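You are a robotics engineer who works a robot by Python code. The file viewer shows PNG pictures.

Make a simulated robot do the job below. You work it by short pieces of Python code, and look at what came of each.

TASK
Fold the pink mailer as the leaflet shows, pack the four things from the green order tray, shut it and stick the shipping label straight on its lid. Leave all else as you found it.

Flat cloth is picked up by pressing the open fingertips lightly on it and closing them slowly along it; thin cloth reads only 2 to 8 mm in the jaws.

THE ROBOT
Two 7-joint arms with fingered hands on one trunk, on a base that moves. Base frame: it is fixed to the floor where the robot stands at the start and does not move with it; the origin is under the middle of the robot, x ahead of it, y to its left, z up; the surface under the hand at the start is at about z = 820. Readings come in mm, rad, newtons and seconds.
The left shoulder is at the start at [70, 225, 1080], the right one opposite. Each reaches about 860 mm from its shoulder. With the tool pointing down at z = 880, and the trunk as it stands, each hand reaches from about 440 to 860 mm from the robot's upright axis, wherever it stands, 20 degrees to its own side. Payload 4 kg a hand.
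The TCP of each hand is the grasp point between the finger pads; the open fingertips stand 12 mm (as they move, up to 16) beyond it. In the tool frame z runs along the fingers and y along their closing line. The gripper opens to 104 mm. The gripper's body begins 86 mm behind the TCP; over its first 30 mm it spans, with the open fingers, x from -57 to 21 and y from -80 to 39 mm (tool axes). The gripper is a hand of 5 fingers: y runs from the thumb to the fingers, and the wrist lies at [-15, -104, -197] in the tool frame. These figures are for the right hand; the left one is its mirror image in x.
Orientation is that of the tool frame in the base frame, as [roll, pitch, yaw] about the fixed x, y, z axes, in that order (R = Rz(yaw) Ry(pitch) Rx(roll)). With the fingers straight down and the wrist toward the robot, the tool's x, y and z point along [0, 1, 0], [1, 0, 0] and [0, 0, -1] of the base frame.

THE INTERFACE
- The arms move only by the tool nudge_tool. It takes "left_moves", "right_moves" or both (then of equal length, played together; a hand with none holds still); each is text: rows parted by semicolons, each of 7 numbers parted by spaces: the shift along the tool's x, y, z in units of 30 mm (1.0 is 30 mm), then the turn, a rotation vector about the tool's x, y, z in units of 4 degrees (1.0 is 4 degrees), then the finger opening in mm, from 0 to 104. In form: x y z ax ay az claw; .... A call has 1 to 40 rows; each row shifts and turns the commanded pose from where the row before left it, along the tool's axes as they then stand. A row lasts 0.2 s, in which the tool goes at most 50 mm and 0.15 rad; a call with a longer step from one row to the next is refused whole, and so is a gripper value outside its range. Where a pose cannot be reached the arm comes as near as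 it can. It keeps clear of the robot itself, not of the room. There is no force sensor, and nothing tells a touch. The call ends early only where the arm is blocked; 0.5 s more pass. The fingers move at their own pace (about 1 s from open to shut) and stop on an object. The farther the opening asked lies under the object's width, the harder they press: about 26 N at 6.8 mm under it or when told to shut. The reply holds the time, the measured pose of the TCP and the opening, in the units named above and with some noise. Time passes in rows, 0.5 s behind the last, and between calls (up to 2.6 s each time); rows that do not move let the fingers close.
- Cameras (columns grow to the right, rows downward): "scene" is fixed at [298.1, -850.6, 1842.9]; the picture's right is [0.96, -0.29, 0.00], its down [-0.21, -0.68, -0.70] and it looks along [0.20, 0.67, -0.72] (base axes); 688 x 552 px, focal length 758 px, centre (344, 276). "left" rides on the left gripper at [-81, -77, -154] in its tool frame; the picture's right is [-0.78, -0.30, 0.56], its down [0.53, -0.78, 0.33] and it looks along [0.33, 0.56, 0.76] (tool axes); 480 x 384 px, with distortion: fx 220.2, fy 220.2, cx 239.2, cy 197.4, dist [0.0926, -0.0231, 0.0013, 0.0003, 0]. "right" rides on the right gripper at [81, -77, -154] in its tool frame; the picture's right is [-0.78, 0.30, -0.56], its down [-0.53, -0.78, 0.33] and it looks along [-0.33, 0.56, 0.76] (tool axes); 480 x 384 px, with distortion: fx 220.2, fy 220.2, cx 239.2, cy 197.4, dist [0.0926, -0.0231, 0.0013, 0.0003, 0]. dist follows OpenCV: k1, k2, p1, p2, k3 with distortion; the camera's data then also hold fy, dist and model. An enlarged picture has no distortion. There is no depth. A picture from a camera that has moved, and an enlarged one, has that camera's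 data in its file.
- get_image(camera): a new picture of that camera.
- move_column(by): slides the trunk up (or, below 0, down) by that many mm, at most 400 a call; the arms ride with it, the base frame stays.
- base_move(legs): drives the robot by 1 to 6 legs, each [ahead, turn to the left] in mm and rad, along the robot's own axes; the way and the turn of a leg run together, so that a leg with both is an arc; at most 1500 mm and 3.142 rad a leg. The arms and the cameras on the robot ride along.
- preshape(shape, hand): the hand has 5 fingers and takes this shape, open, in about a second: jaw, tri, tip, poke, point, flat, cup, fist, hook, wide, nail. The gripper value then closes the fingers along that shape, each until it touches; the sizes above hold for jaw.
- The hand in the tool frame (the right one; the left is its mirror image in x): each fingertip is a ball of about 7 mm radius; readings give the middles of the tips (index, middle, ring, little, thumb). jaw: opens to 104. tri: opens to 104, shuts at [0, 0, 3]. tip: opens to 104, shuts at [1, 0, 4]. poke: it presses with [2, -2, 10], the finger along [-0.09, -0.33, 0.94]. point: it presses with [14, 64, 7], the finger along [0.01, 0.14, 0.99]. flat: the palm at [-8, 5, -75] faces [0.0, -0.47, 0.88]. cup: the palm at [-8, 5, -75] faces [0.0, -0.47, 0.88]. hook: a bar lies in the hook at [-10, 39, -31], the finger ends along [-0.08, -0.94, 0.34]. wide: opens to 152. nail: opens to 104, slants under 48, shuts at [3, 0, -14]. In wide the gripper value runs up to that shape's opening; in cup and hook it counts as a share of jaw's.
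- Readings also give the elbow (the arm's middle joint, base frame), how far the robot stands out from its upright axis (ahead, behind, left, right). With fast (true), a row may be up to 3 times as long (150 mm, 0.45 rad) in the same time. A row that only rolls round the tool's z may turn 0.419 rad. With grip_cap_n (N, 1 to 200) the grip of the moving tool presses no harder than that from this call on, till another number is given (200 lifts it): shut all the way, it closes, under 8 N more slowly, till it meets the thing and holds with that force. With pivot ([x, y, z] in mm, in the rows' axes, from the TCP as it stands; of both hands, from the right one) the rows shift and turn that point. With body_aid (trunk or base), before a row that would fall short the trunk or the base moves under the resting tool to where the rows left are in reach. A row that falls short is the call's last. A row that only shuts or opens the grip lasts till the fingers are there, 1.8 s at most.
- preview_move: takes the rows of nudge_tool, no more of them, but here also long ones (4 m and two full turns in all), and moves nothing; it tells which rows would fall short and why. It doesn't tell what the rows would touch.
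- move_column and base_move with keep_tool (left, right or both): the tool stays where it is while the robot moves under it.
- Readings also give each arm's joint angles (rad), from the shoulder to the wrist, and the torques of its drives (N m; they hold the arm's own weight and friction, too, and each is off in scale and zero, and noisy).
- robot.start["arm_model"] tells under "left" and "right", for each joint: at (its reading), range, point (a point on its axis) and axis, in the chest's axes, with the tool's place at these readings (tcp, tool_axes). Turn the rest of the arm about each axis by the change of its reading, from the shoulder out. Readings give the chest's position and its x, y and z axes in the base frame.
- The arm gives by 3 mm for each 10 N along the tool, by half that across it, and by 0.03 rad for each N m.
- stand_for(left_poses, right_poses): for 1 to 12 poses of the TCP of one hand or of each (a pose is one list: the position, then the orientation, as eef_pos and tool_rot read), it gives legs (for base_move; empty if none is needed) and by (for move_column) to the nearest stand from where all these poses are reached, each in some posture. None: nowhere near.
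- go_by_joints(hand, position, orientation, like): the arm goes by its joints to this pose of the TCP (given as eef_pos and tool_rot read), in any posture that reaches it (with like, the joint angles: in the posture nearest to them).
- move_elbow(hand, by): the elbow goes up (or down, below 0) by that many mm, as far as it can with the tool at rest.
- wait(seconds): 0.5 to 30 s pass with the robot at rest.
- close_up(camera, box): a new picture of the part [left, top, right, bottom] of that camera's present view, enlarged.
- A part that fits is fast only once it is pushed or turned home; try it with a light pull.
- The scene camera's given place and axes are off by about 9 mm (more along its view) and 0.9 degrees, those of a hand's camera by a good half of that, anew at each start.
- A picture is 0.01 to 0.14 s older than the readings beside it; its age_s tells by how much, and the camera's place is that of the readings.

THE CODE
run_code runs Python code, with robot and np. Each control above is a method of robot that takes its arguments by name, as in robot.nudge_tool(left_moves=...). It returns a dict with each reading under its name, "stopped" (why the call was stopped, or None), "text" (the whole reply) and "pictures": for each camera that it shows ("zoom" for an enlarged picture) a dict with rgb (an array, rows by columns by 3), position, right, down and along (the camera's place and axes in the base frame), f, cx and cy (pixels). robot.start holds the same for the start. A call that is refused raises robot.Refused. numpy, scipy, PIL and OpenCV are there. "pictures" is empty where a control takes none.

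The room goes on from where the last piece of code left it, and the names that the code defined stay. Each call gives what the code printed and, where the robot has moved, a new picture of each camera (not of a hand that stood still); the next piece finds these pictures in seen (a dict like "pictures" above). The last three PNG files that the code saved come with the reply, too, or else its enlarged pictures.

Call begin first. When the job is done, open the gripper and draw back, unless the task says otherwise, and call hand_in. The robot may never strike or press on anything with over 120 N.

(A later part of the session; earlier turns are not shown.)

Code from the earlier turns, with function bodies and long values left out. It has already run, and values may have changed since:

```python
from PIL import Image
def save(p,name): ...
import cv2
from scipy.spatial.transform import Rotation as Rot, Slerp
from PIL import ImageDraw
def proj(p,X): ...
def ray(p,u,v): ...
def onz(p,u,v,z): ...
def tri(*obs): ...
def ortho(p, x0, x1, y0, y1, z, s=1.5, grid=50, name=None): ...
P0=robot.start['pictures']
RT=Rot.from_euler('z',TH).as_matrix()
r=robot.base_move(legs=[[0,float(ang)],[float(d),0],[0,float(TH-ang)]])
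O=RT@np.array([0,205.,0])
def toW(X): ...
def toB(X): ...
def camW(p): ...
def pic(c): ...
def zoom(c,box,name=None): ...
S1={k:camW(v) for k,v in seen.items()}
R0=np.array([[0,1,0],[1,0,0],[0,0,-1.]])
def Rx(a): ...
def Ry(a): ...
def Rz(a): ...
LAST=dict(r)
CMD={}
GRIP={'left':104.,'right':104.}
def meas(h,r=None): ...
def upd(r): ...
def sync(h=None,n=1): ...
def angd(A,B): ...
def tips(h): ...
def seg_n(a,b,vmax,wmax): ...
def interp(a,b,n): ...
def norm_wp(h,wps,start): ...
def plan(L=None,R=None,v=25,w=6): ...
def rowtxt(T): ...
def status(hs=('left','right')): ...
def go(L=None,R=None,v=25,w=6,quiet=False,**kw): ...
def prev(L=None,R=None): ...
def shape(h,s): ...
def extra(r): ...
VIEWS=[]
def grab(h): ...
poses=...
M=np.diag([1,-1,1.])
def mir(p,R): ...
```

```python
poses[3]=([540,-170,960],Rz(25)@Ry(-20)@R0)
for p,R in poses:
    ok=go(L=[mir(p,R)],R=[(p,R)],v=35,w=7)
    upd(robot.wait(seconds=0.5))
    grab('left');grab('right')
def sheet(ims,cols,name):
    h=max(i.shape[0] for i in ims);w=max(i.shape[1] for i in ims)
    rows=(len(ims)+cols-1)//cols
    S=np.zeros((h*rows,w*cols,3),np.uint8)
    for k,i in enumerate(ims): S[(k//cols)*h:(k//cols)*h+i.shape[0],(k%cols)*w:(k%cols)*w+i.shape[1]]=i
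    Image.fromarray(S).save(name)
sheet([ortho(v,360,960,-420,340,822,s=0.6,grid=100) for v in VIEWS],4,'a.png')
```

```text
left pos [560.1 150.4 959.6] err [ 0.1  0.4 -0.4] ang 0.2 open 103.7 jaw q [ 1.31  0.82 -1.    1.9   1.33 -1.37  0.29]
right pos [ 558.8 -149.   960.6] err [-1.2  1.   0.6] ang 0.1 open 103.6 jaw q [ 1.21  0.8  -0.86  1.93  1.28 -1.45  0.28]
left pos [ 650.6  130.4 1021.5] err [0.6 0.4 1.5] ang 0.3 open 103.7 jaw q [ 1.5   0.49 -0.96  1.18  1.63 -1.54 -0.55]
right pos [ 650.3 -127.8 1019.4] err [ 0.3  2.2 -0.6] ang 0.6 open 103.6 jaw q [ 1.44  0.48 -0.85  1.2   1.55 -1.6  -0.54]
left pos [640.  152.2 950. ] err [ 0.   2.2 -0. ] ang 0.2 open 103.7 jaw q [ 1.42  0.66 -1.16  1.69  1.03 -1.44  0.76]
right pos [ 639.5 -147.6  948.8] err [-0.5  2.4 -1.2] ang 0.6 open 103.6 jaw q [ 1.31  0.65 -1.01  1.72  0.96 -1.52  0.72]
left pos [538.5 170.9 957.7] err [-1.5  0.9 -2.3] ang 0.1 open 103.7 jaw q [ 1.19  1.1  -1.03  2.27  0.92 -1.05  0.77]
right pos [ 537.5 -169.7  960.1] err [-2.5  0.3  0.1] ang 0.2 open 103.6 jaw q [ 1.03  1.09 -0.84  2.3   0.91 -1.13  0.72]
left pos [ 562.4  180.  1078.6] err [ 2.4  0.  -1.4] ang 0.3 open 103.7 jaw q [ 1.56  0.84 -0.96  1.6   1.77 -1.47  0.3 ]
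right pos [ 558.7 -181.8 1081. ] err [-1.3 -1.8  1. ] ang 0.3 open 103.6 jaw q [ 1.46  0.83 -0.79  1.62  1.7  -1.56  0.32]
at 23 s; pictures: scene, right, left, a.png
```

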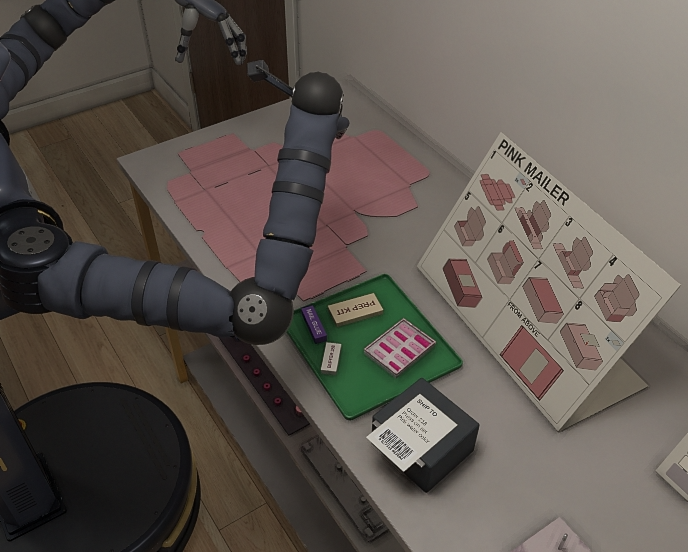

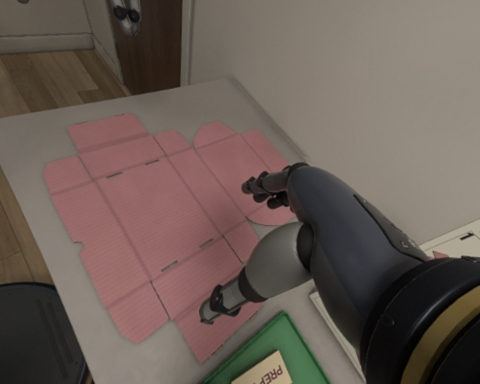

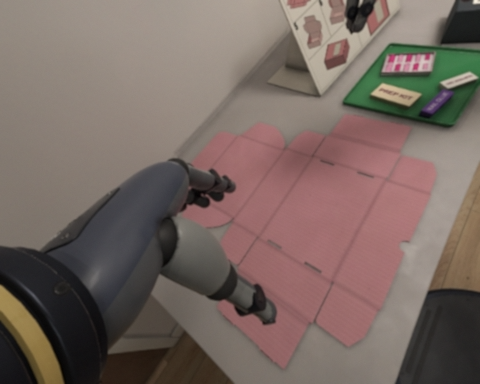

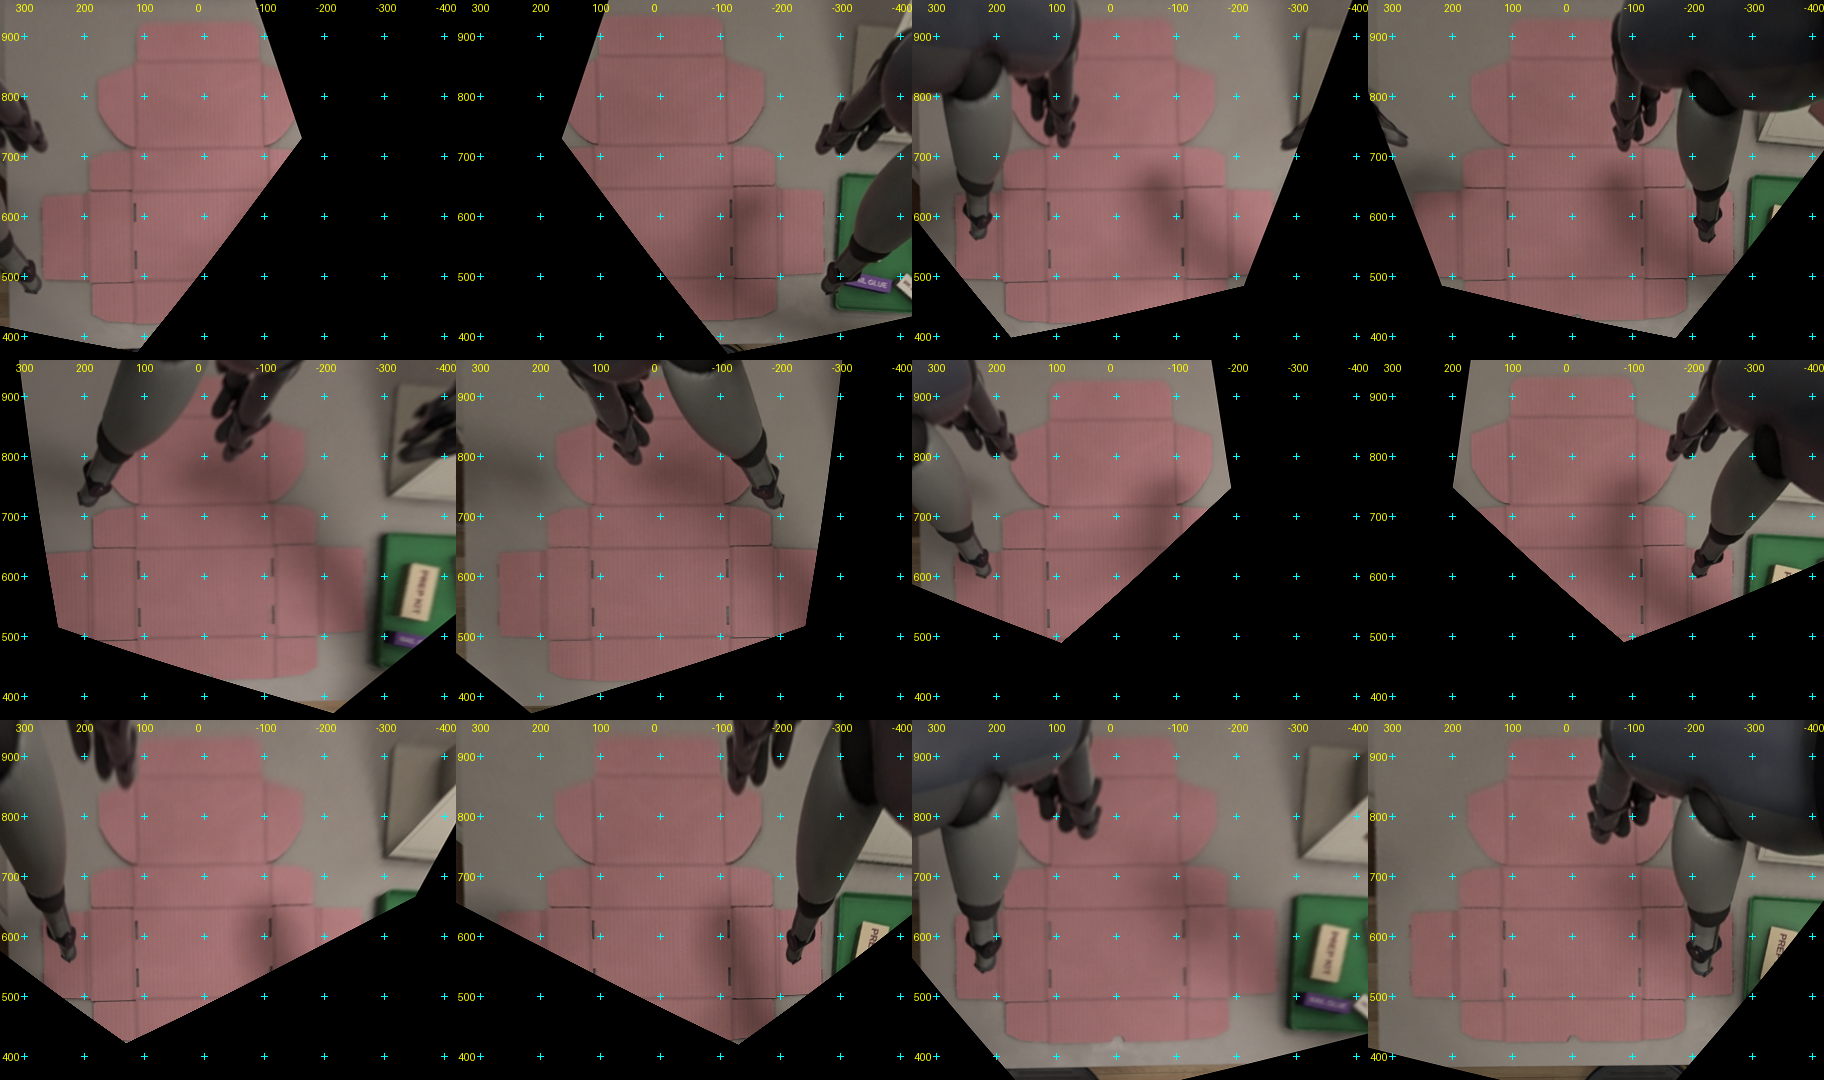

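```python
from scipy.optimize import least_squares
for pp in (camW(P0['scene']),S1['scene'],camW(seen['scene'])):
    pp=dict(pp);pp['hand']='scene';VIEWS.append(pp)
F=[(425,0)]
for s in(1,-1):
    F+=[(607,114*s),(527,114*s),(647,122*s),(495,122*s),(718,110*s),(865,107*s),(647,190*s),(495,190*s),(642,268*s),(500,268*s),(435,185*s),(838,170*s),(927,97*s),(708,182*s)]
F=np.array(F,float)
def patch(p,c,half,z=822,s=2):
    im=ortho(p,c[0]-half,c[0]+half,c[1]-half,c[1]+half,z,s=s,grid=0).astype(np.float32)
    bad=(im.sum(-1)<8).any() 
    g=cv2.GaussianBlur(im[...,0]*1.0+(im[...,0]-im[...,1])*1.0,(0,0),2.0)
    dark=((im[...,0]<im[...,2]+2)|(im[...,0]<45)).mean()
    return g-cv2.GaussianBlur(g,(0,0),14),bad,dark
OBS=[]
for j,c in enumerate(F):
    best=None
    for ref,pr in enumerate(VIEWS):
        T,bad,dark=patch(pr,c,20)
        if bad or dark>0.03: continue
        ms=[]
        for i,p in enumerate(VIEWS):
            I,b,d=patch(p,c,34)
            if patch(p,c,22)[1]: continue
            m=cv2.matchTemplate(I,T,cv2.TM_CCOEFF_NORMED); _,mx,_,(x,y)=cv2.minMaxLoc(m)
            if mx>0.8 and 0<x<m.shape[1]-1 and 0<y<m.shape[0]-1:
                dx=0.5*(m[y,x-1]-m[y,x+1])/(m[y,x-1]-2*mx+m[y,x+1]);dy=0.5*(m[y-1,x]-m[y+1,x])/(m[y-1,x]-2*mx+m[y+1,x])
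                X=np.array([c[0]-(y+dy-28)/2,c[1]-(x+dx-28)/2,822]);ms.append((i,j,proj(p,X),mx))
        sc=sum(m[3] for m in ms)
        if best is None or sc>best[0]: best=(sc,ms)
    if best and len(best[1])>=3: OBS+=best[1]
print(len(OBS))
HI={'left':0,'right':1,'scene':2}
def corr(p,c):
    q=dict(p);A=np.stack([p['right'],p['down'],p['along']],1)
    q['position']=p['position']+A@c[:3];A2=A@Rot.from_rotvec(np.radians(c[3:6])).as_matrix()
    q['right'],q['down'],q['along']=A2.T;return q
nV=len(VIEWS)
def res(x):
    C=x[:18].reshape(3,6);z=x[18];Pt=x[19:19+3*len(F)].reshape(-1,3);E=x[19+3*len(F):].reshape(nV,6)
    cams=[corr(p,C[HI[p['hand']]]+(E[i] if p['hand']!='scene' else 0)) for i,p in enumerate(VIEWS)]
    out=[(proj(cams[i],Pt[j])-uv)/0.5 for i,j,uv,_ in OBS]
    out+=[(C/np.array([[4,4,4,.5,.5,.5]]*2+[[8,8,12,.8,.8,.8]])).ravel(),(Pt[:,2]-z)/2,(E/np.array([.5,.5,.5,.1,.1,.1])).ravel(),(Pt[:,:2]-F).ravel()/100]
    return np.concatenate(out)
x0=np.concatenate([np.zeros(18),[822],np.c_[F,np.full(len(F),822)].ravel(),np.zeros(nV*6)])
sol=least_squares(res,x0,loss='soft_l1',max_nfev=30)
C=sol.x[:18].reshape(3,6);print(C,sol.x[18]);print(sol.x[19:19+3*len(F)].reshape(-1,3).round(1))
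e=res(sol.x)[:2*len(OBS)]*.5;print('px',np.median(abs(e)),np.percentile(abs(e),90))
cov=np.linalg.inv(sol.jac.T@sol.jac);print(np.sqrt(np.diag(cov))[:19])
```

```text
241
[[-1.124  0.782 -7.885  0.15   0.295 -0.344]
 [ 2.297 -3.584 -9.974 -0.411 -0.232 -0.77 ]
 [-0.091  5.313  0.672  0.369  0.111 -0.46 ]] 822.6301015304572
[[ 419.3   -4.3  823.1]
 [ 604.2  113.2  822.7]
 [ 524.9  110.2  822.5]
 [ 644.9  121.4  822.4]
 [ 492.3  118.3  822.1]
 [ 714.6  112.2  822.3]
 [ 867.2  104.8  822.5]
 [ 646.9  187.5  822.5]
 [ 492.   187.8  821.9]
 [ 635.1  268.   822.3]
 [ 491.8  265.8  823.1]
 [ 427.2  183.5  822. ]
 [ 834.6  176.   822.6]
 [ 925.3   97.8  822.9]
 [ 702.6  180.7  823.5]
 [ 603.7 -117.8  822.7]
 [ 524.4 -118.6  822.6]
 [ 644.7 -125.5  822.5]
 [ 491.9 -127.   822.2]
 [ 717.8 -112.4  822.2]
 [ 863.9 -102.5  822.6]
 [ 646.6 -192.9  822.7]
 [ 492.9 -196.3  822.5]
 [ 646.8 -265.3  823.3]
 [ 500.  -268.   822.6]
 [ 431.3 -191.9  822.8]
 [ 836.8 -166.7  823. ]
 [ 924.3  -92.2  823. ]
 [ 707.  -179.9  823.1]]
px 0.057602720038062216 0.16797218799869712
[1.277 1.153 1.384 0.147 0.139 0.159 1.234 1.194 1.448 0.152 0.138 0.163 4.393 3.938 4.706 0.139 0.155 0.153 1.546]
at 23 s; pictures: none, as the robot has not moved
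```

```python
CAL=C.copy()
def fix(p,c):
    q=corr(camW(p),CAL[HI[c]]); q['hand']=c; return q
def pic(c): return fix(robot.get_image(camera=c)['pictures'][c],c)
def zoom(c,box,name=None):
    p=fix(robot.close_up(camera=c,box=[int(b) for b in box])['pictures']['zoom'],c)
    if name: save(p,name)
    return p
def SEEN(c): return fix(seen[c],c)
E=sol.x[19+3*len(F):].reshape(nV,6)
VC=[corr(p,CAL[HI[p['hand']]]+(E[i] if p['hand']!='scene' else 0)) for i,p in enumerate(VIEWS)]
st=np.array([ortho(v,370,950,-300,340,822.6,s=2,grid=0) for v in VC[:12]]).astype(float)
bad=(st.sum(-1)<150)
st[bad]=np.nan
import warnings;warnings.simplefilter('ignore')
Mos=np.nan_to_num(np.nanmedian(st,0)).clip(0,255).astype(np.uint8)
I=Image.fromarray(Mos);D=ImageDraw.Draw(I)
for x in range(400,951,50):
    for y in range(-300,341,50):
        u=(340-y)*2;v=(950-x)*2;D.line([u-3,v,u+3,v],fill=(0,255,255));D.line([u,v-3,u,v+3],fill=(0,255,255))
    D.text((2,(950-x)*2-5),str(x),fill=(255,255,0))
for y in range(-300,341,50): D.text(((340-y)*2-8,2),str(y),fill=(255,255,0))
I.save('a.png')
zoom('right',[30,100,210,330],'b.png');
```

```text
at 23 s; pictures: a.png, b.png
```

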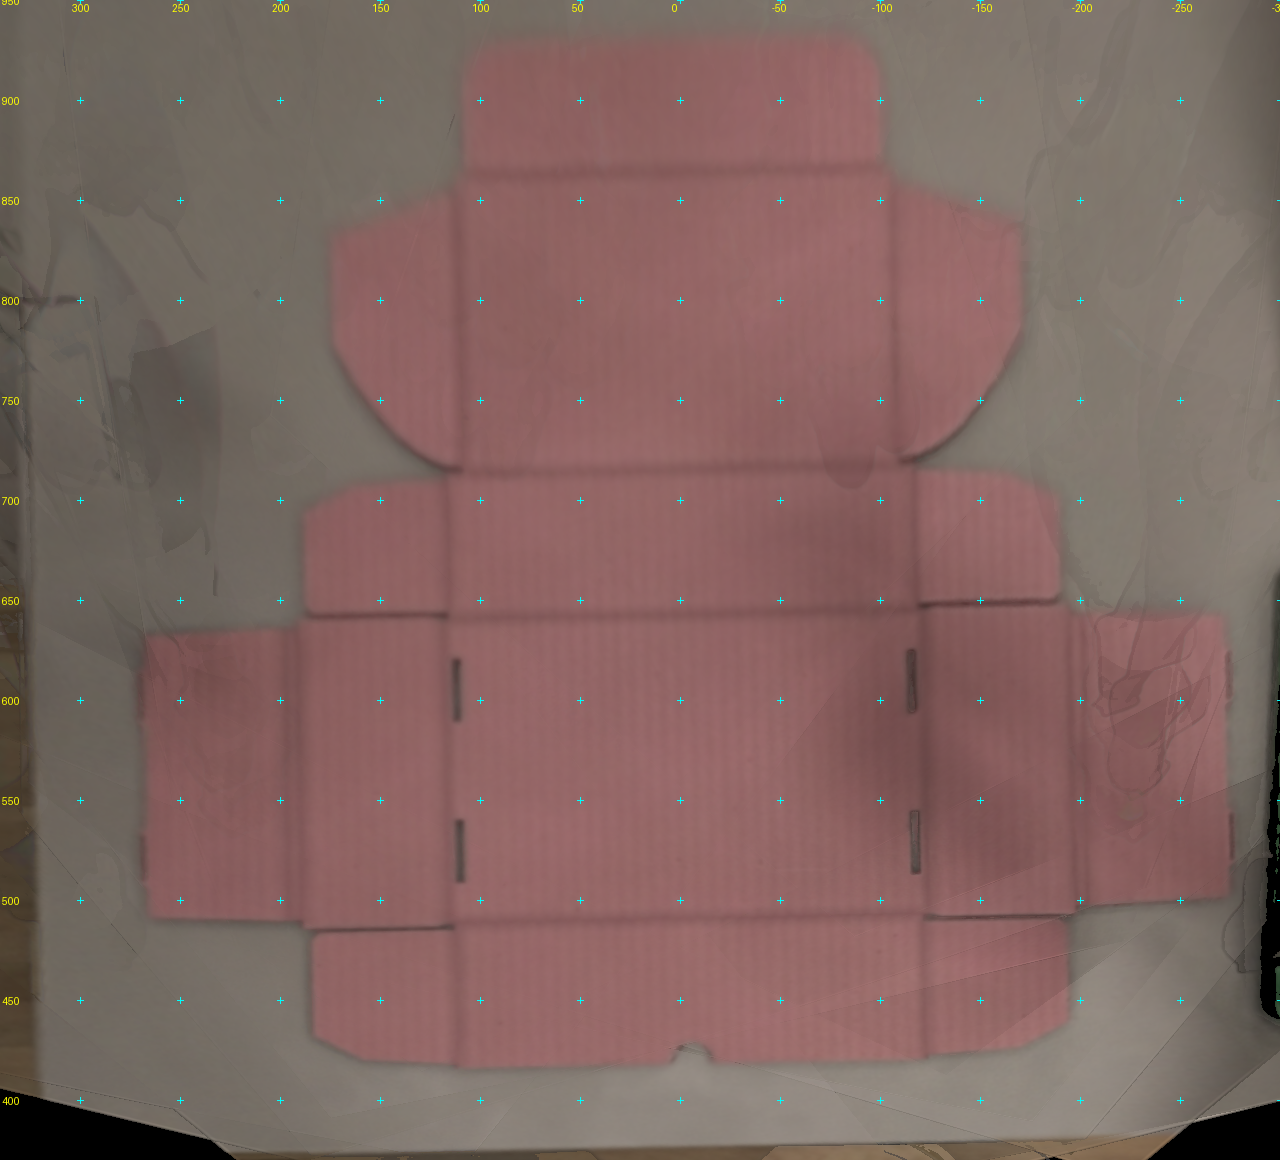

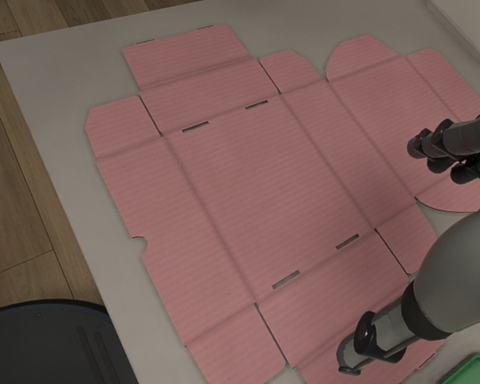

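```python
CAMT={}
for h in('left','right'):
    v=[x for x in VIEWS if x['hand']==h][0]; q=corr(v,CAL[HI[h]])
    CAMT[h]=(v['tR'].T@(q['position']-v['tp']), v['tR'].T@np.stack([q['right'],q['down'],q['along']],1))
print(CAMT)
def lookat(h,cpos,target,ref,maxit=1):
    # tool pose putting camera at cpos looking at target, nearest to orientation ref
    a=np.array(target,float)-cpos;a/=np.linalg.norm(a)
    a0=ref@CAMT[h][1][:,2];ax=np.cross(a0,a);an=np.arctan2(np.linalg.norm(ax),a0@a)
    R=Rot.from_rotvec(ax/np.linalg.norm(ax)*an).as_matrix()@ref
    return np.array(cpos)-R@CAMT[h][0],R
def zoomat(c,X,half_mm,name=None):
    p=pic(c);uv=proj(p,np.array(X,float));d=(np.array(X)-p['position'])@p['along'];hw=max(half_mm*p['f']/d, 20)
    H,W=p['rgb'].shape[:2]
    hw=min(hw,W/2);hh=hw*H/W
    u=np.clip(uv[0],hw,W-hw);v=np.clip(uv[1],hh,H-hh)
    return zoom(c,[u-hw,v-hh,u+hw,v+hh],name)
shape('right','nail')
go(R=[([600,-110,1000],R0,40)])
print(LAST['right_fingertips'])
Rl=Rx(-50)@Rz(-20)@R0
print(Rl@CAMT['left'][1][:,2], Rl@CAMT['left'][0])
print(prev(L=[([640,100,1000],Rl)]))
```

```text
{'left': (array([ -83.929,  -81.574, -159.427]), array([[-0.783,  0.529,  0.329],
       [-0.293, -0.778,  0.556],
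       [ 0.55 ,  0.339,  0.764]])), 'right': (array([  86.112,  -78.269, -164.513]), array([[-0.77 , -0.545, -0.333],
       [ 0.31 , -0.775,  0.551],
       [-0.558,  0.321,  0.765]]))}
right nail 98.0 [[-0.2, 57.8, 2.1], [-9.3, -2.9, -46.2], [-25.6, -6.5, -49.0], [-36.1, -9.4, -56.7], [0.1, -59.3, 2.9]] []
right pos [ 599.3 -109.6  997.9] err [-0.7  0.4 -2.1] ang 0.2 open 41.2 nail q [ 1.53  0.58 -1.14  1.81  1.02 -1.71  1.07]
[[1.3, 26.0, -14.6], [-8.3, -3.3, -48.0], [-24.9, -6.5, -55.3], [-36.9, -8.5, -62.1], [1.2, -26.7, -15.1]]
[ 0.635 -0.509 -0.582] [-105.36    89.367  141.521]
every row is in reach
left fingertips at the last pose, as now bent (base frame): [[588.0, 465.0, 1017.0], [592.0, 476.0, 1004.0], [595.0, 490.0, 995.0], [590.0, 514.0, 995.0], [476.0, 464.0, 982.0]]
at 26 s; pictures: scene, right
```

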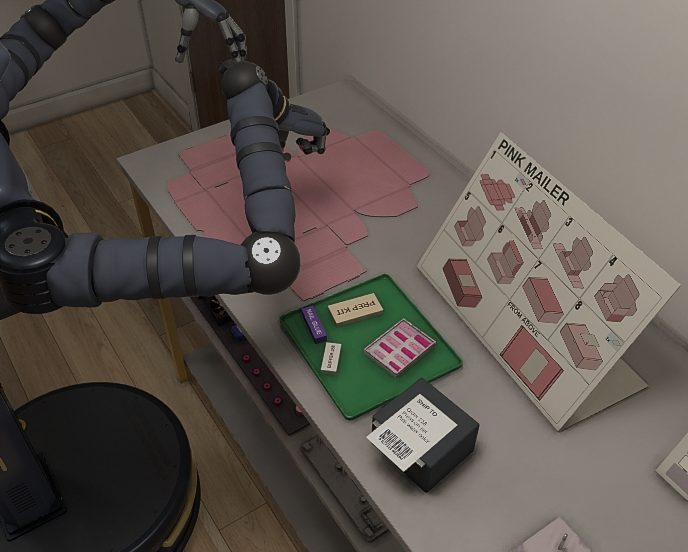

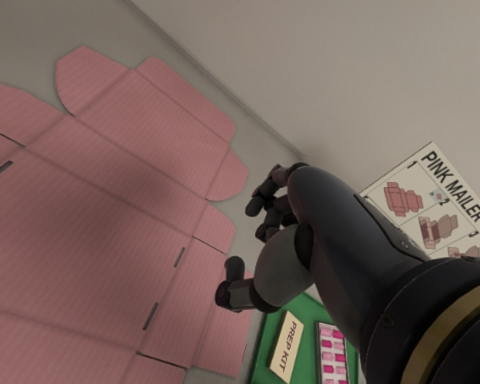

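```python
go(R=[([620,-150,980],R0,40)])
p,R=lookat('left',np.array([600,110,1030.]),[620,-150,1010],Rx(-40)@Rz(-50)@R0)
print(p,R,p+np.array(LAST['left_fingertips'])@R.T, p+R@[15,-104,-197])
t=prev(L=[(p,R)]);print(t)
if t.startswith('every'):
    go(L=[(p,R)])
    zoomat('left',[620,-150,1030],130,'a.png')
    zoomat('left',[620,-150,995],55,'b.png')
    zoomat('right',[620,-150,995],60,'c.png')
```

```text
right pos [ 617.9 -151.7  982.8] err [-2.1 -1.7  2.8] ang 0.3 open 41.3 nail q [ 1.48  0.68 -1.12  1.78  1.01 -1.63  0.97]
[619.502 -80.509 980.589] [[ 0.844  0.272 -0.462]
 [-0.228 -0.596 -0.77 ]
 [-0.485  0.755 -0.441]] [[ 628.592 -115.978 1025.711]
 [ 642.413 -121.156 1017.565]
 [ 659.461 -123.123 1012.909]
 [ 680.701 -110.044 1010.939]
 [ 602.382  -46.242  934.632]] [694.755 129.695 981.677]
every row is in reach
left fingertips at the last pose, as now bent (base frame): [[581.0, 258.0, 1025.0], [596.0, 257.0, 1017.0], [612.0, 260.0, 1011.0], [628.0, 278.0, 1010.0], [536.0, 317.0, 934.0]]
left pos [618.8 -77.8 979.7] err [-0.7  2.7 -0.9] ang 0.1 open 103.7 jaw q [ 1.14  0.04 -0.64  0.69  2.25 -1.41 -0.94]
at 30 s; pictures: scene, right, left, a.png, b.png, c.png
```

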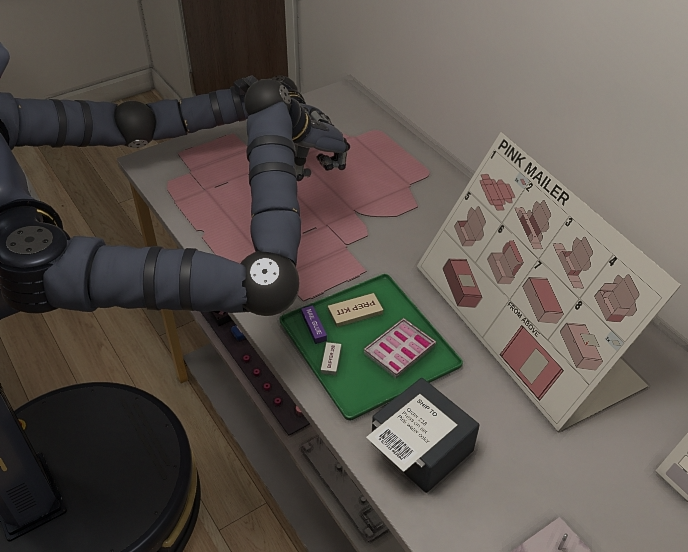

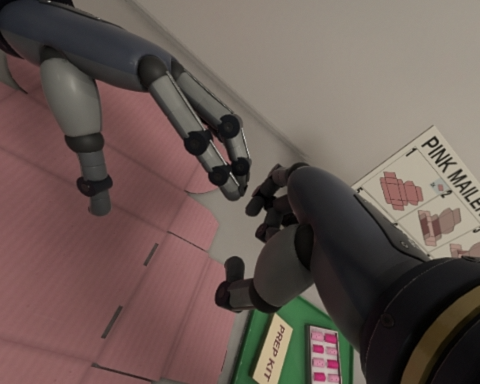

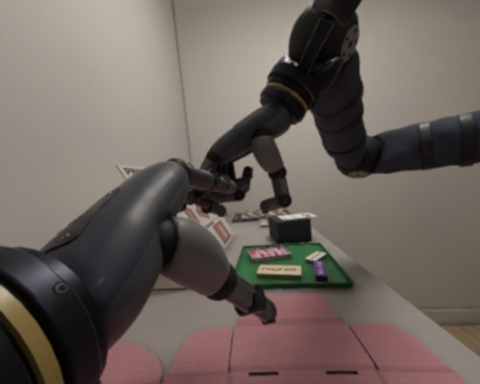

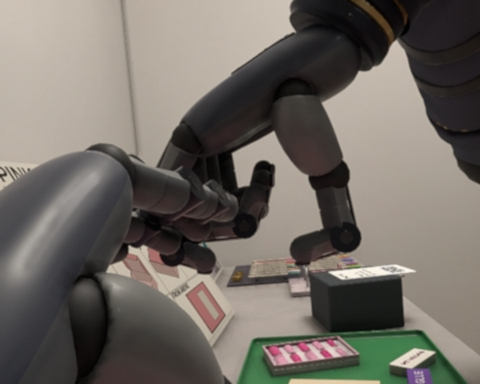

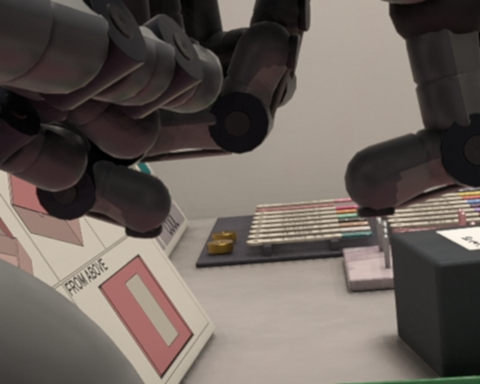

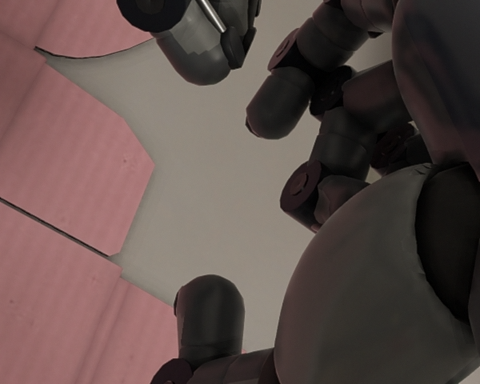

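```python
T=tips('right');print(T)
za=zoomat('left',T[4],18,'a.png'); print(proj(za,T[4]),za['f']/((T[4]-za['position'])@za['along']), proj(za,T[4]+[0,0,-10]))
zb=zoomat('left',T[0],18,'b.png'); print(proj(zb,T[0]),proj(zb,T[0]+[0,0,-10]))
go(L=[(CMD['left'][0]+[0,80,0],),([560,150,980],Rz(-40)@R0)])
```

```text
[[ 643.56  -149.435  997.087]
 [ 614.326 -159.128 1030.518]
 [ 611.219 -175.73  1037.852]
 [ 609.287 -187.727 1044.677]
 [ 590.066 -150.725  997.611]]
[251.218 195.095] 10.05125510468664 [258.917 294.427]
[245.719 194.48 ] [254.8   292.615]
left pos [558.1 151.  979.5] err [-1.9  1.  -0.5] ang 0.3 open 103.7 jaw q [ 1.41  0.83 -1.04  1.88  1.4  -1.38  0.3 ]
at 34 s; pictures: scene, left, a.png, b.png
```

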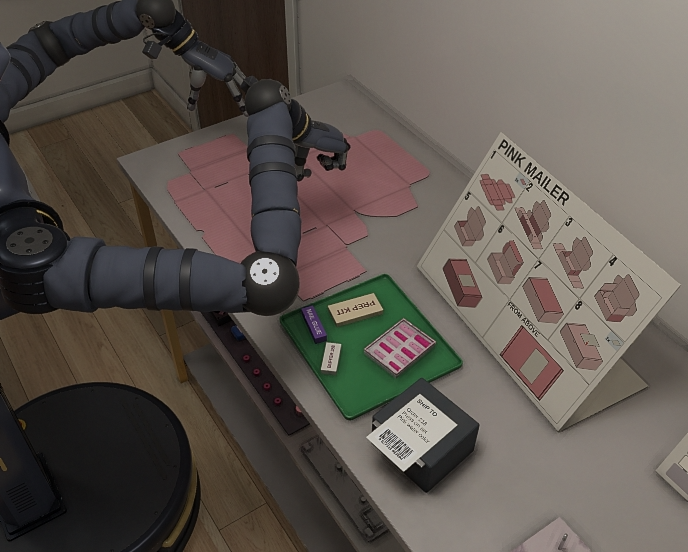

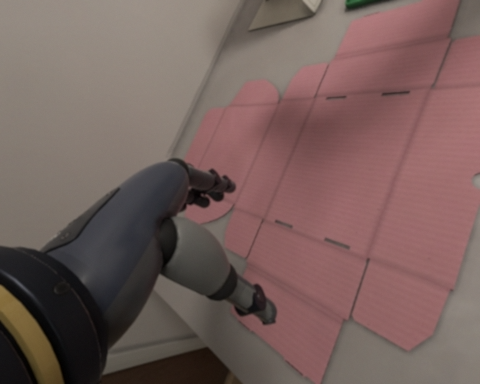

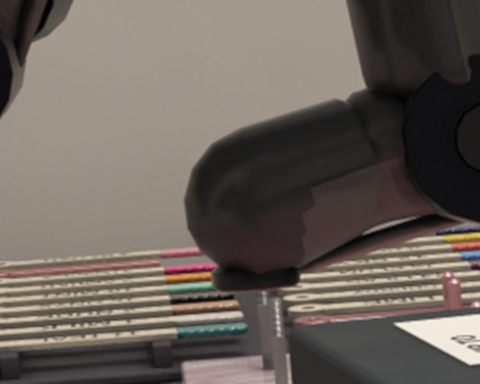

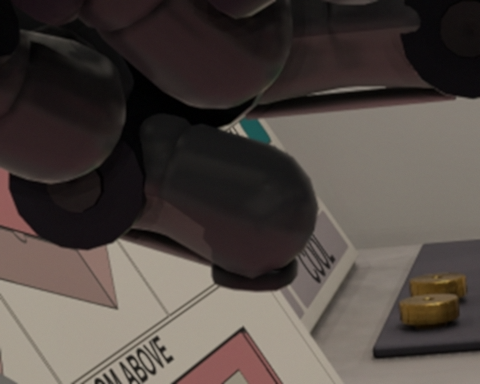

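```python
AM=robot.start['arm_model']
def chest(r=None):
    r=r or LAST
    return toW(r['chest position']), RT.T@np.array(r['chest axes']).T
def fk(h,q,ch=None):
    m=AM[h];cp,cR=ch or chest()
    R=np.eye(3);t=np.zeros(3);P=[];A=[]
    for i in range(7):
        a=np.array(m['axis'][i]);a=a/np.linalg.norm(a);p=np.array(m['point'][i])
        P.append(R@p+t);A.append(R@a)
        Ri=Rot.from_rotvec(a*(q[i]-m['at'][i])).as_matrix()
        t=R@(p-Ri@p)+t;R=R@Ri
    tcp=R@np.array(m['tcp'])+t;TR=R@np.array(m['tool_axes']).T
    return cR@tcp+cp,cR@TR,np.array(P)@cR.T+cp,np.array(A)@cR.T
def jac(h,q,at=None):
    p,R,P,A=fk(h,q); p=p if at is None else at
    return np.vstack([np.cross(A,p-P).T/1000,A.T])
def force(h,tau0):
    J=jac(h,LAST[h+'_joint angles'])[:3]
    return -np.linalg.lstsq(J.T,np.array(LAST[h+'_joint torques'])-tau0,rcond=None)[0]
def tau(h): return np.array(LAST[h+'_joint torques'])
for h in('left','right'):
    f=fk(h,LAST[h+'_joint angles']);print(f[0]-meas(h)[0],angd(f[1],meas(h)[1]))
def column(by):
    r=upd(robot.move_column(by=by)); print(extra(r),r['stopped'],r['chest position'])
    for h in CMD: CMD[h]=(CMD[h][0]+[0,0,by],CMD[h][1])
column(100); status()
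RL=Rz(-65)@R0
print(prev(L=[([590,55,900],RL,50),([590,55,832],)],R=[([480,-120,930],Ry(-8)@R0,44),([435,-70,815],)]))
```

```text
[0.806 1.109 0.982] 0.20328870354515471
[-0.102 -0.207  1.198] 0.13438501310737824
[] None [-33.2, 204.6, 1177.3]
left pos [ 559.8  152.  1078.3] err [-0.2  2.  -1.7] ang 0.2 open 103.7 jaw q [ 1.42  0.84 -1.06  1.88  1.4  -1.36  0.3 ]
right pos [ 618.  -151.1 1082.1] err [-2.  -1.1  2.1] ang 0.2 open 41.3 nail q [ 1.49  0.68 -1.15  1.78  1.02 -1.61  0.98]
every row is in reach
left fingertips at the last pose, as now bent (base frame): [[529.0, 364.0, 829.0], [542.0, 374.0, 828.0], [556.0, 385.0, 832.0], [565.0, 397.0, 851.0], [457.0, 457.0, 830.0]]
right fingertips at the last pose, as now bent (base frame): [[403.0, 253.0, 835.0], [372.0, 234.0, 864.0], [372.0, 217.0, 871.0], [373.0, 206.0, 878.0], [350.0, 238.0, 829.0]]
at 36 s; pictures: scene, right, left
```

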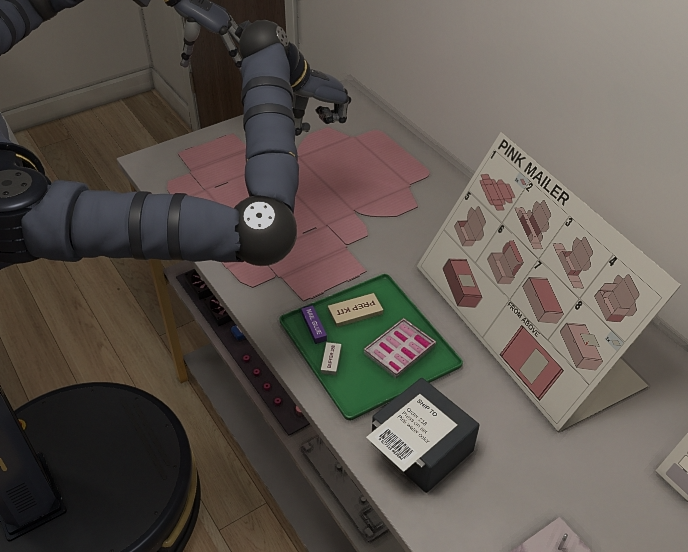

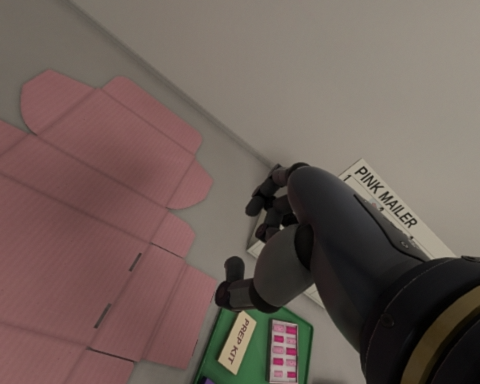

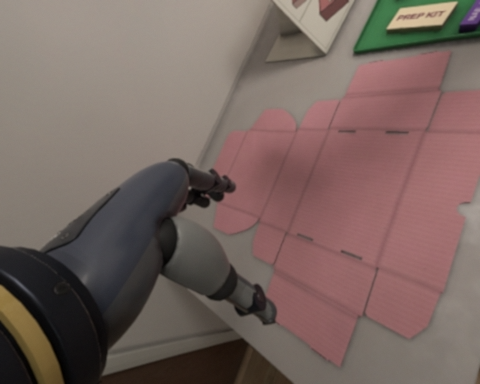

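```python
def G(h,wps,**kw): return go(**{('L' if h=='left' else 'R'):wps},**kw)
def probe(h,d,n,fmax=None,emax=None):
    d=np.array(d,float);u=d/np.linalg.norm(d)
    t0=tau(h);e0=meas(h)[0]-CMD[h][0]
    for i in range(n):
        G(h,[(CMD[h][0]+d,)],quiet=True)
        p=meas(h)[0];f=force(h,t0);e=p-CMD[h][0]
        print('cmd',CMD[h][0].round(1),'meas',p.round(1),'F',f.round(1),'tips',np.array(LAST[h+'_fingertips'])[[0,1,4]].round(1).tolist())
        if fmax and -f@u>fmax: break
        if emax and -(e-e0)@u>emax: break
go(L=[([590,55,900],RL,50),([590,55,850],)],R=[([520,-150,1000],Ry(-8)@R0,44),([450,-90,900],)])
go(L=[([590,55,842],)])
probe('left',[0,0,-1.5],8,fmax=7,emax=3)
print(tips('left'))
```

```text
left pos [587.9  57.9 850.3] err [-2.1  2.9  0.3] ang 0.2 open 49.2 jaw q [ 1.07  0.56 -1.24  1.54  1.33 -0.98 -0.29]
right pos [444.8 -90.3 899.5] err [-5.2 -0.3 -0.5] ang 0.1 open 43.6 nail q [ 1.06  0.68 -1.48  2.41  0.34 -1.75  1.56]
left pos [588.2  55.8 842.7] err [-1.8  0.8  0.7] ang 0.2 open 49.2 jaw q [ 1.06  0.56 -1.24  1.52  1.32 -0.97 -0.3 ]
cmd [590.   55.  840.5] meas [587.9  56.7 840.8] F [ 0.  -0.   0.6] tips [[-6.3, 31.8, 3.9], [11.3, 31.6, 4.3], [0.0, -33.3, 2.8]]
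cmd [590.  55. 839.] meas [588.9  56.6 839. ] F [-0.2  0.   0.3] tips [[-6.3, 31.8, 3.9], [11.3, 31.6, 4.3], [0.0, -33.3, 2.8]]
cmd [590.   55.  837.5] meas [589.9  56.1 838.3] F [ 0.3 -0.6 -1.4] tips [[-6.3, 31.8, 3.9], [11.3, 31.6, 4.3], [0.0, -33.3, 2.8]]
cmd [590.  55. 836.] meas [588.2  55.8 837. ] F [ 0.9 -0.8 -0.7] tips [[-6.3, 31.8, 3.9], [11.3, 31.6, 4.3], [0.0, -33.3, 2.8]]
cmd [590.   55.  834.5] meas [589.3  56.  834.7] F [ 0.3 -0.3  0. ] tips [[-6.3, 31.8, 3.9], [11.3, 31.6, 4.3], [0.0, -33.3, 2.8]]
cmd [590.  55. 833.] meas [589.5  55.8 834.4] F [ 1.  -1.1  1. ] tips [[-6.3, 31.8, 3.9], [11.3, 31.6, 4.3], [0.0, -33.3, 2.8]]
cmd [590.   55.  831.5] meas [588.7  56.3 834.8] F [ 2.2 -1.1  3.9] tips [[-6.3, 31.8, 3.9], [11.3, 31.6, 4.3], [0.0, -33.3, 2.8]]
cmd [590.  55. 830.] meas [589.   55.8 835. ] F [-0.1 -0.1  7.1] tips [[-6.3, 31.8, 3.9], [11.2, 32.5, 3.9], [0.0, -33.3, 2.8]]
[[596.756  24.31  831.214]
 [612.899  31.102 831.217]
 [626.965  37.379 835.418]
 [642.14   41.995 846.526]
 [574.834  85.935 832.08 ]]
at 45 s; pictures: scene, right, left
```

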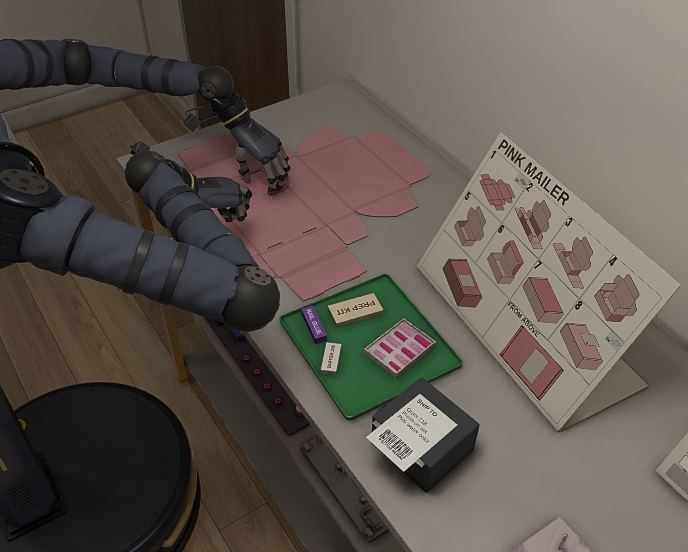

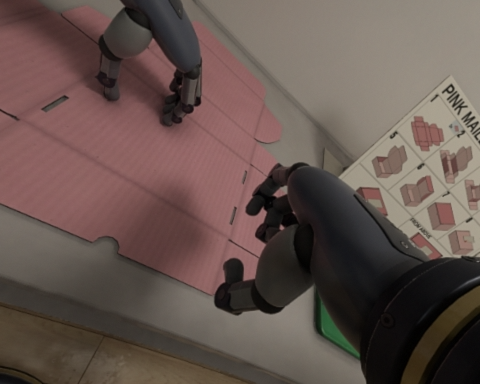

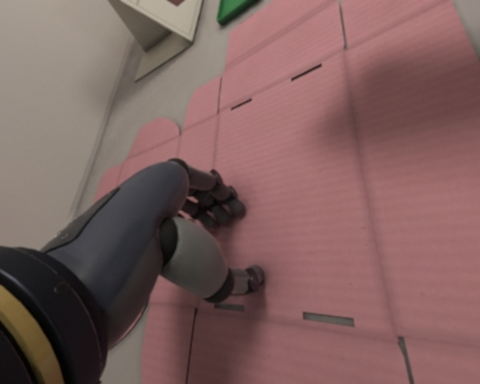

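```python
def avg(h,n=3):
    ps=[];Rs=[];ts=[]
    for i in range(n):
        upd(robot.wait(seconds=0.5));p,R=meas(h);ps.append(p);Rs.append(R);ts.append(tau(h))
    return np.mean(ps,0),Rot.from_matrix(Rs).mean().as_matrix(),np.mean(ts,0)
def trim(h,n=3):
    # in free air only: re-zero the book-kept pose and go to the intended one
    want=CMD[h];p,R,_=avg(h,n);CMD[h]=(p,R)
    G(h,[(want[0],want[1])],quiet=True)
def tcp_for(h,i,X,R): return np.array(X,float)-R@np.array(LAST[h+'_fingertips'][i])
RR=Ry(-8)@R0
go(R=[(tcp_for('right',4,[407,-70,845],RR),RR)]);trim('right');status(['right']);print(tips('right'))
go(R=[(tcp_for('right',4,[407,-70,834],RR),RR)])
probe('right',[0,0,-1.2],9,fmax=3,emax=2.5)
print(tips('right'))
zoomat('right',tips('right')[4]+[8,0,-5],35,'a.png');
```

```text
right pos [434.6 -68.7 836.3] err [-2.9  1.4  2.9] ang 0.1 open 43.6 nail q [ 0.96  0.61 -1.6   2.3   0.16 -1.7   1.62]
right pos [437.6 -73.1 832.2] err [ 0.1 -3.  -1.2] ang 0.1 open 43.6 nail q [ 0.95  0.62 -1.6   2.3   0.15 -1.68  1.62]
[[ 462.953  -72.332  849.73 ]
 [ 427.56   -81.254  879.28 ]
 [ 423.359  -97.838  886.093]
 [ 420.42  -109.823  892.57 ]
 [ 407.041  -72.913  843.737]]
right pos [438.2 -73.4 821.8] err [ 0.7 -3.3 -0.6] ang 0.1 open 43.6 nail q [ 0.93  0.62 -1.62  2.27  0.12 -1.66  1.62]
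cmd [437.5 -70.1 821.2] meas [438.4 -72.4 820.5] F [-0.4  0.2  2.1] tips [[0.7, 27.6, -13.8], [-8.3, -3.3, -48.0], [0.1, -28.6, -15.7]]
cmd [437.5 -70.1 820. ] meas [437. -73. 820.] F [0.2 0.6 0.8] tips [[0.7, 27.6, -13.8], [-8.3, -3.3, -48.0], [0.1, -28.6, -15.7]]
cmd [437.5 -70.1 818.8] meas [438.  -72.6 819.4] F [-0.1  0.4  1.7] tips [[0.7, 27.6, -13.8], [-8.3, -3.3, -48.0], [0.1, -28.6, -15.7]]
cmd [437.5 -70.1 817.6] meas [437.9 -73.5 817.7] F [-0.3 -0.2  1.7] tips [[0.7, 27.6, -13.8], [-8.3, -3.3, -48.0], [0.1, -28.6, -15.7]]
cmd [437.5 -70.1 816.4] meas [437.7 -71.8 817.5] F [-0.5 -0.5  3.3] tips [[0.7, 27.6, -13.8], [-8.3, -3.3, -48.0], [0.1, -28.6, -15.7]]
[[ 463.122  -71.123  834.979]
 [ 427.789  -80.044  864.6  ]
 [ 423.601  -96.629  871.421]
 [ 420.675 -108.614  877.904]
 [ 407.198  -71.704  829.098]]
at 52 s; pictures: scene, right, a.png
```

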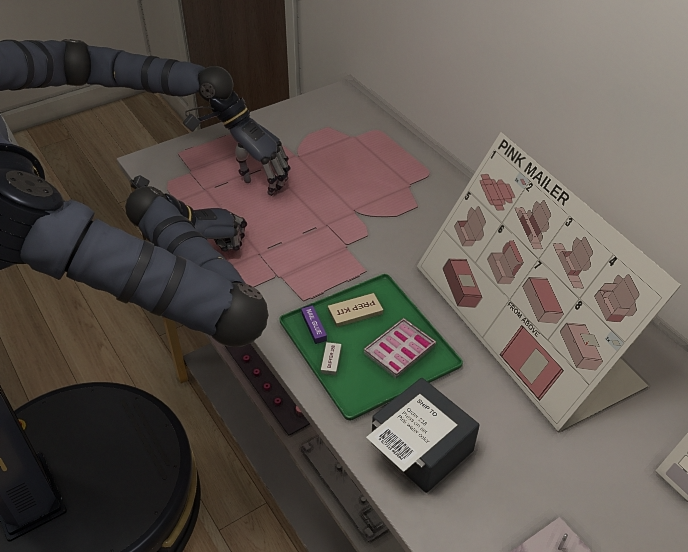

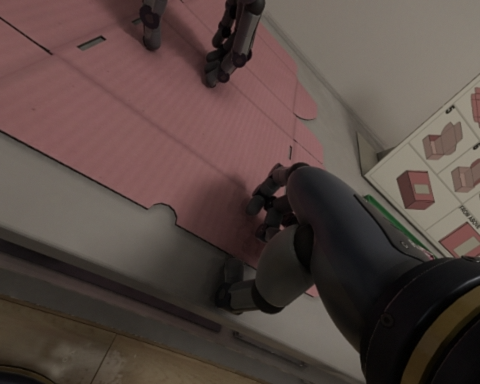

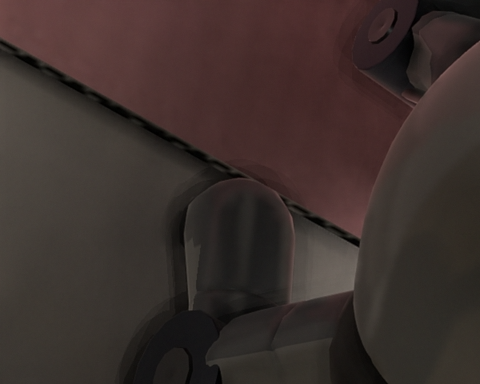

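```python
go(R=[(CMD['right'][0]+[0,0,-0.8],)])
probe('right',[2,0,0],7,fmax=6)
print(tips('right')[4])
zoomat('right',tips('right')[4]+[8,0,-5],50,'a.png');
zoomat('left',tips('right')[4]+[8,0,-5],50,'b.png');
```

```text
right pos [438.  -71.6 817.9] err [ 0.5 -1.5  2.3] ang 0.1 open 42.7 nail q [ 0.92  0.62 -1.62  2.26  0.11 -1.65  1.63]
cmd [439.5 -70.1 815.6] meas [439.1 -71.9 817.7] F [-1.3  0.4  1.2] tips [[0.7, 27.6, -13.8], [-8.3, -3.3, -48.0], [1.6, -30.0, -15.7]]
cmd [441.5 -70.1 815.6] meas [441.1 -72.9 817.9] F [-3.1 -1.9  0.6] tips [[0.7, 27.6, -13.8], [-8.3, -3.3, -48.0], [1.1, -31.3, -14.9]]
cmd [443.5 -70.1 815.6] meas [442.2 -73.5 816.2] F [-3.1 -1.6  0.3] tips [[0.7, 27.6, -13.8], [-8.3, -3.3, -48.0], [1.4, -28.9, -15.0]]
cmd [445.5 -70.1 815.6] meas [442.8 -73.  817.1] F [-4.1 -1.   0.6] tips [[0.7, 27.6, -13.8], [-8.3, -3.3, -48.0], [0.5, -29.5, -15.0]]
cmd [447.5 -70.1 815.6] meas [446.2 -72.7 817.7] F [-5.7 -1.6  0.9] tips [[0.7, 27.6, -13.8], [-8.3, -3.3, -48.0], [1.5, -30.5, -15.0]]
cmd [449.5 -70.1 815.6] meas [447.7 -73.4 816.7] F [-6.8 -3.1  0.6] tips [[0.7, 27.6, -13.8], [-8.3, -3.3, -48.0], [0.3, -30.1, -15.4]]
[415.866 -73.088 827.985]
at 56 s; pictures: scene, right, a.png, b.png
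```

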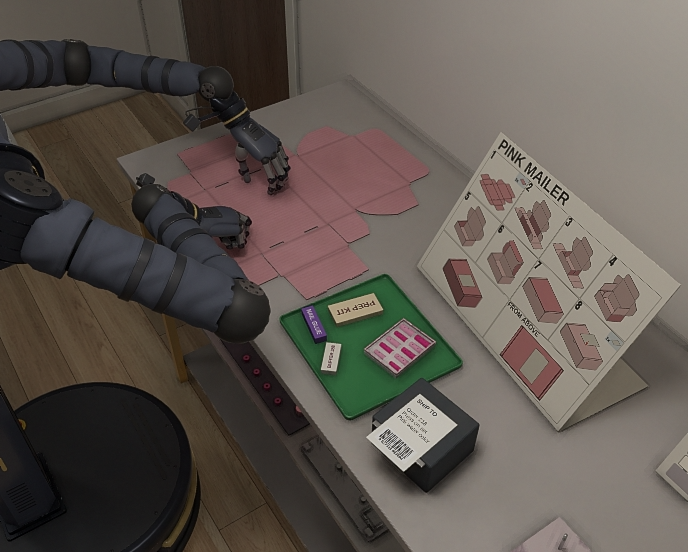

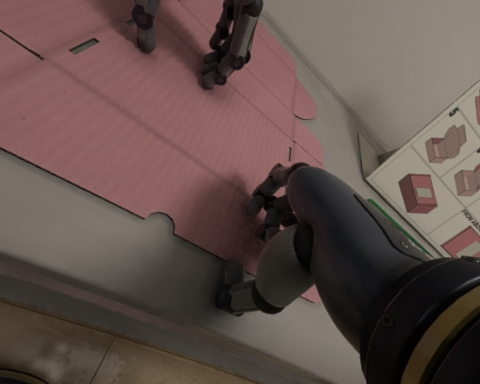

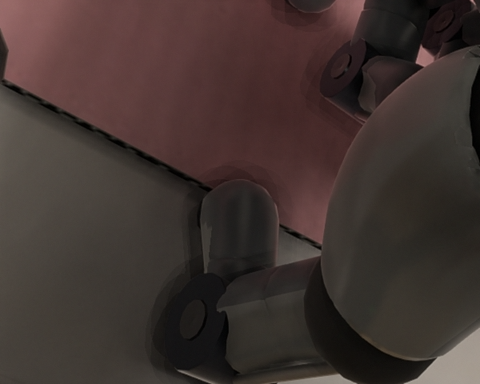

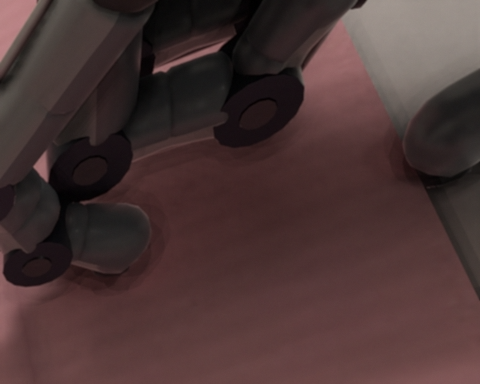

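```python
probe('right',[0.3,0,3],4)
print(tips('right')[4])
zoomat('right',tips('right')[4]+[8,0,-5],50,'a.png');
zoomat('left',tips('right')[4]+[8,0,-5],50,'b.png');
```

```text
cmd [449.8 -70.1 818.6] meas [448.8 -73.7 817.8] F [ 2.6  1.2 -3.2] tips [[0.7, 27.6, -13.8], [-8.3, -3.3, -48.0], [0.8, -29.3, -15.4]]
cmd [450.1 -70.1 821.6] meas [449.5 -74.3 821.3] F [ 3.5  0.8 -5.3] tips [[0.7, 27.6, -13.8], [-8.3, -3.3, -48.0], [1.6, -28.8, -14.6]]
cmd [450.4 -70.1 824.6] meas [451.9 -72.6 823.6] F [ 5.7  2.3 -4.1] tips [[0.7, 27.6, -13.8], [-8.3, -3.3, -48.0], [1.1, -29.8, -15.4]]
cmd [450.7 -70.1 827.6] meas [452.4 -72.9 825.9] F [ 4.4  0.6 -3.6] tips [[0.7, 27.6, -13.8], [-8.3, -3.3, -48.0], [1.1, -29.8, -15.4]]
[420.711 -71.835 837.005]
at 59 s; pictures: scene, right, a.png, b.png
```

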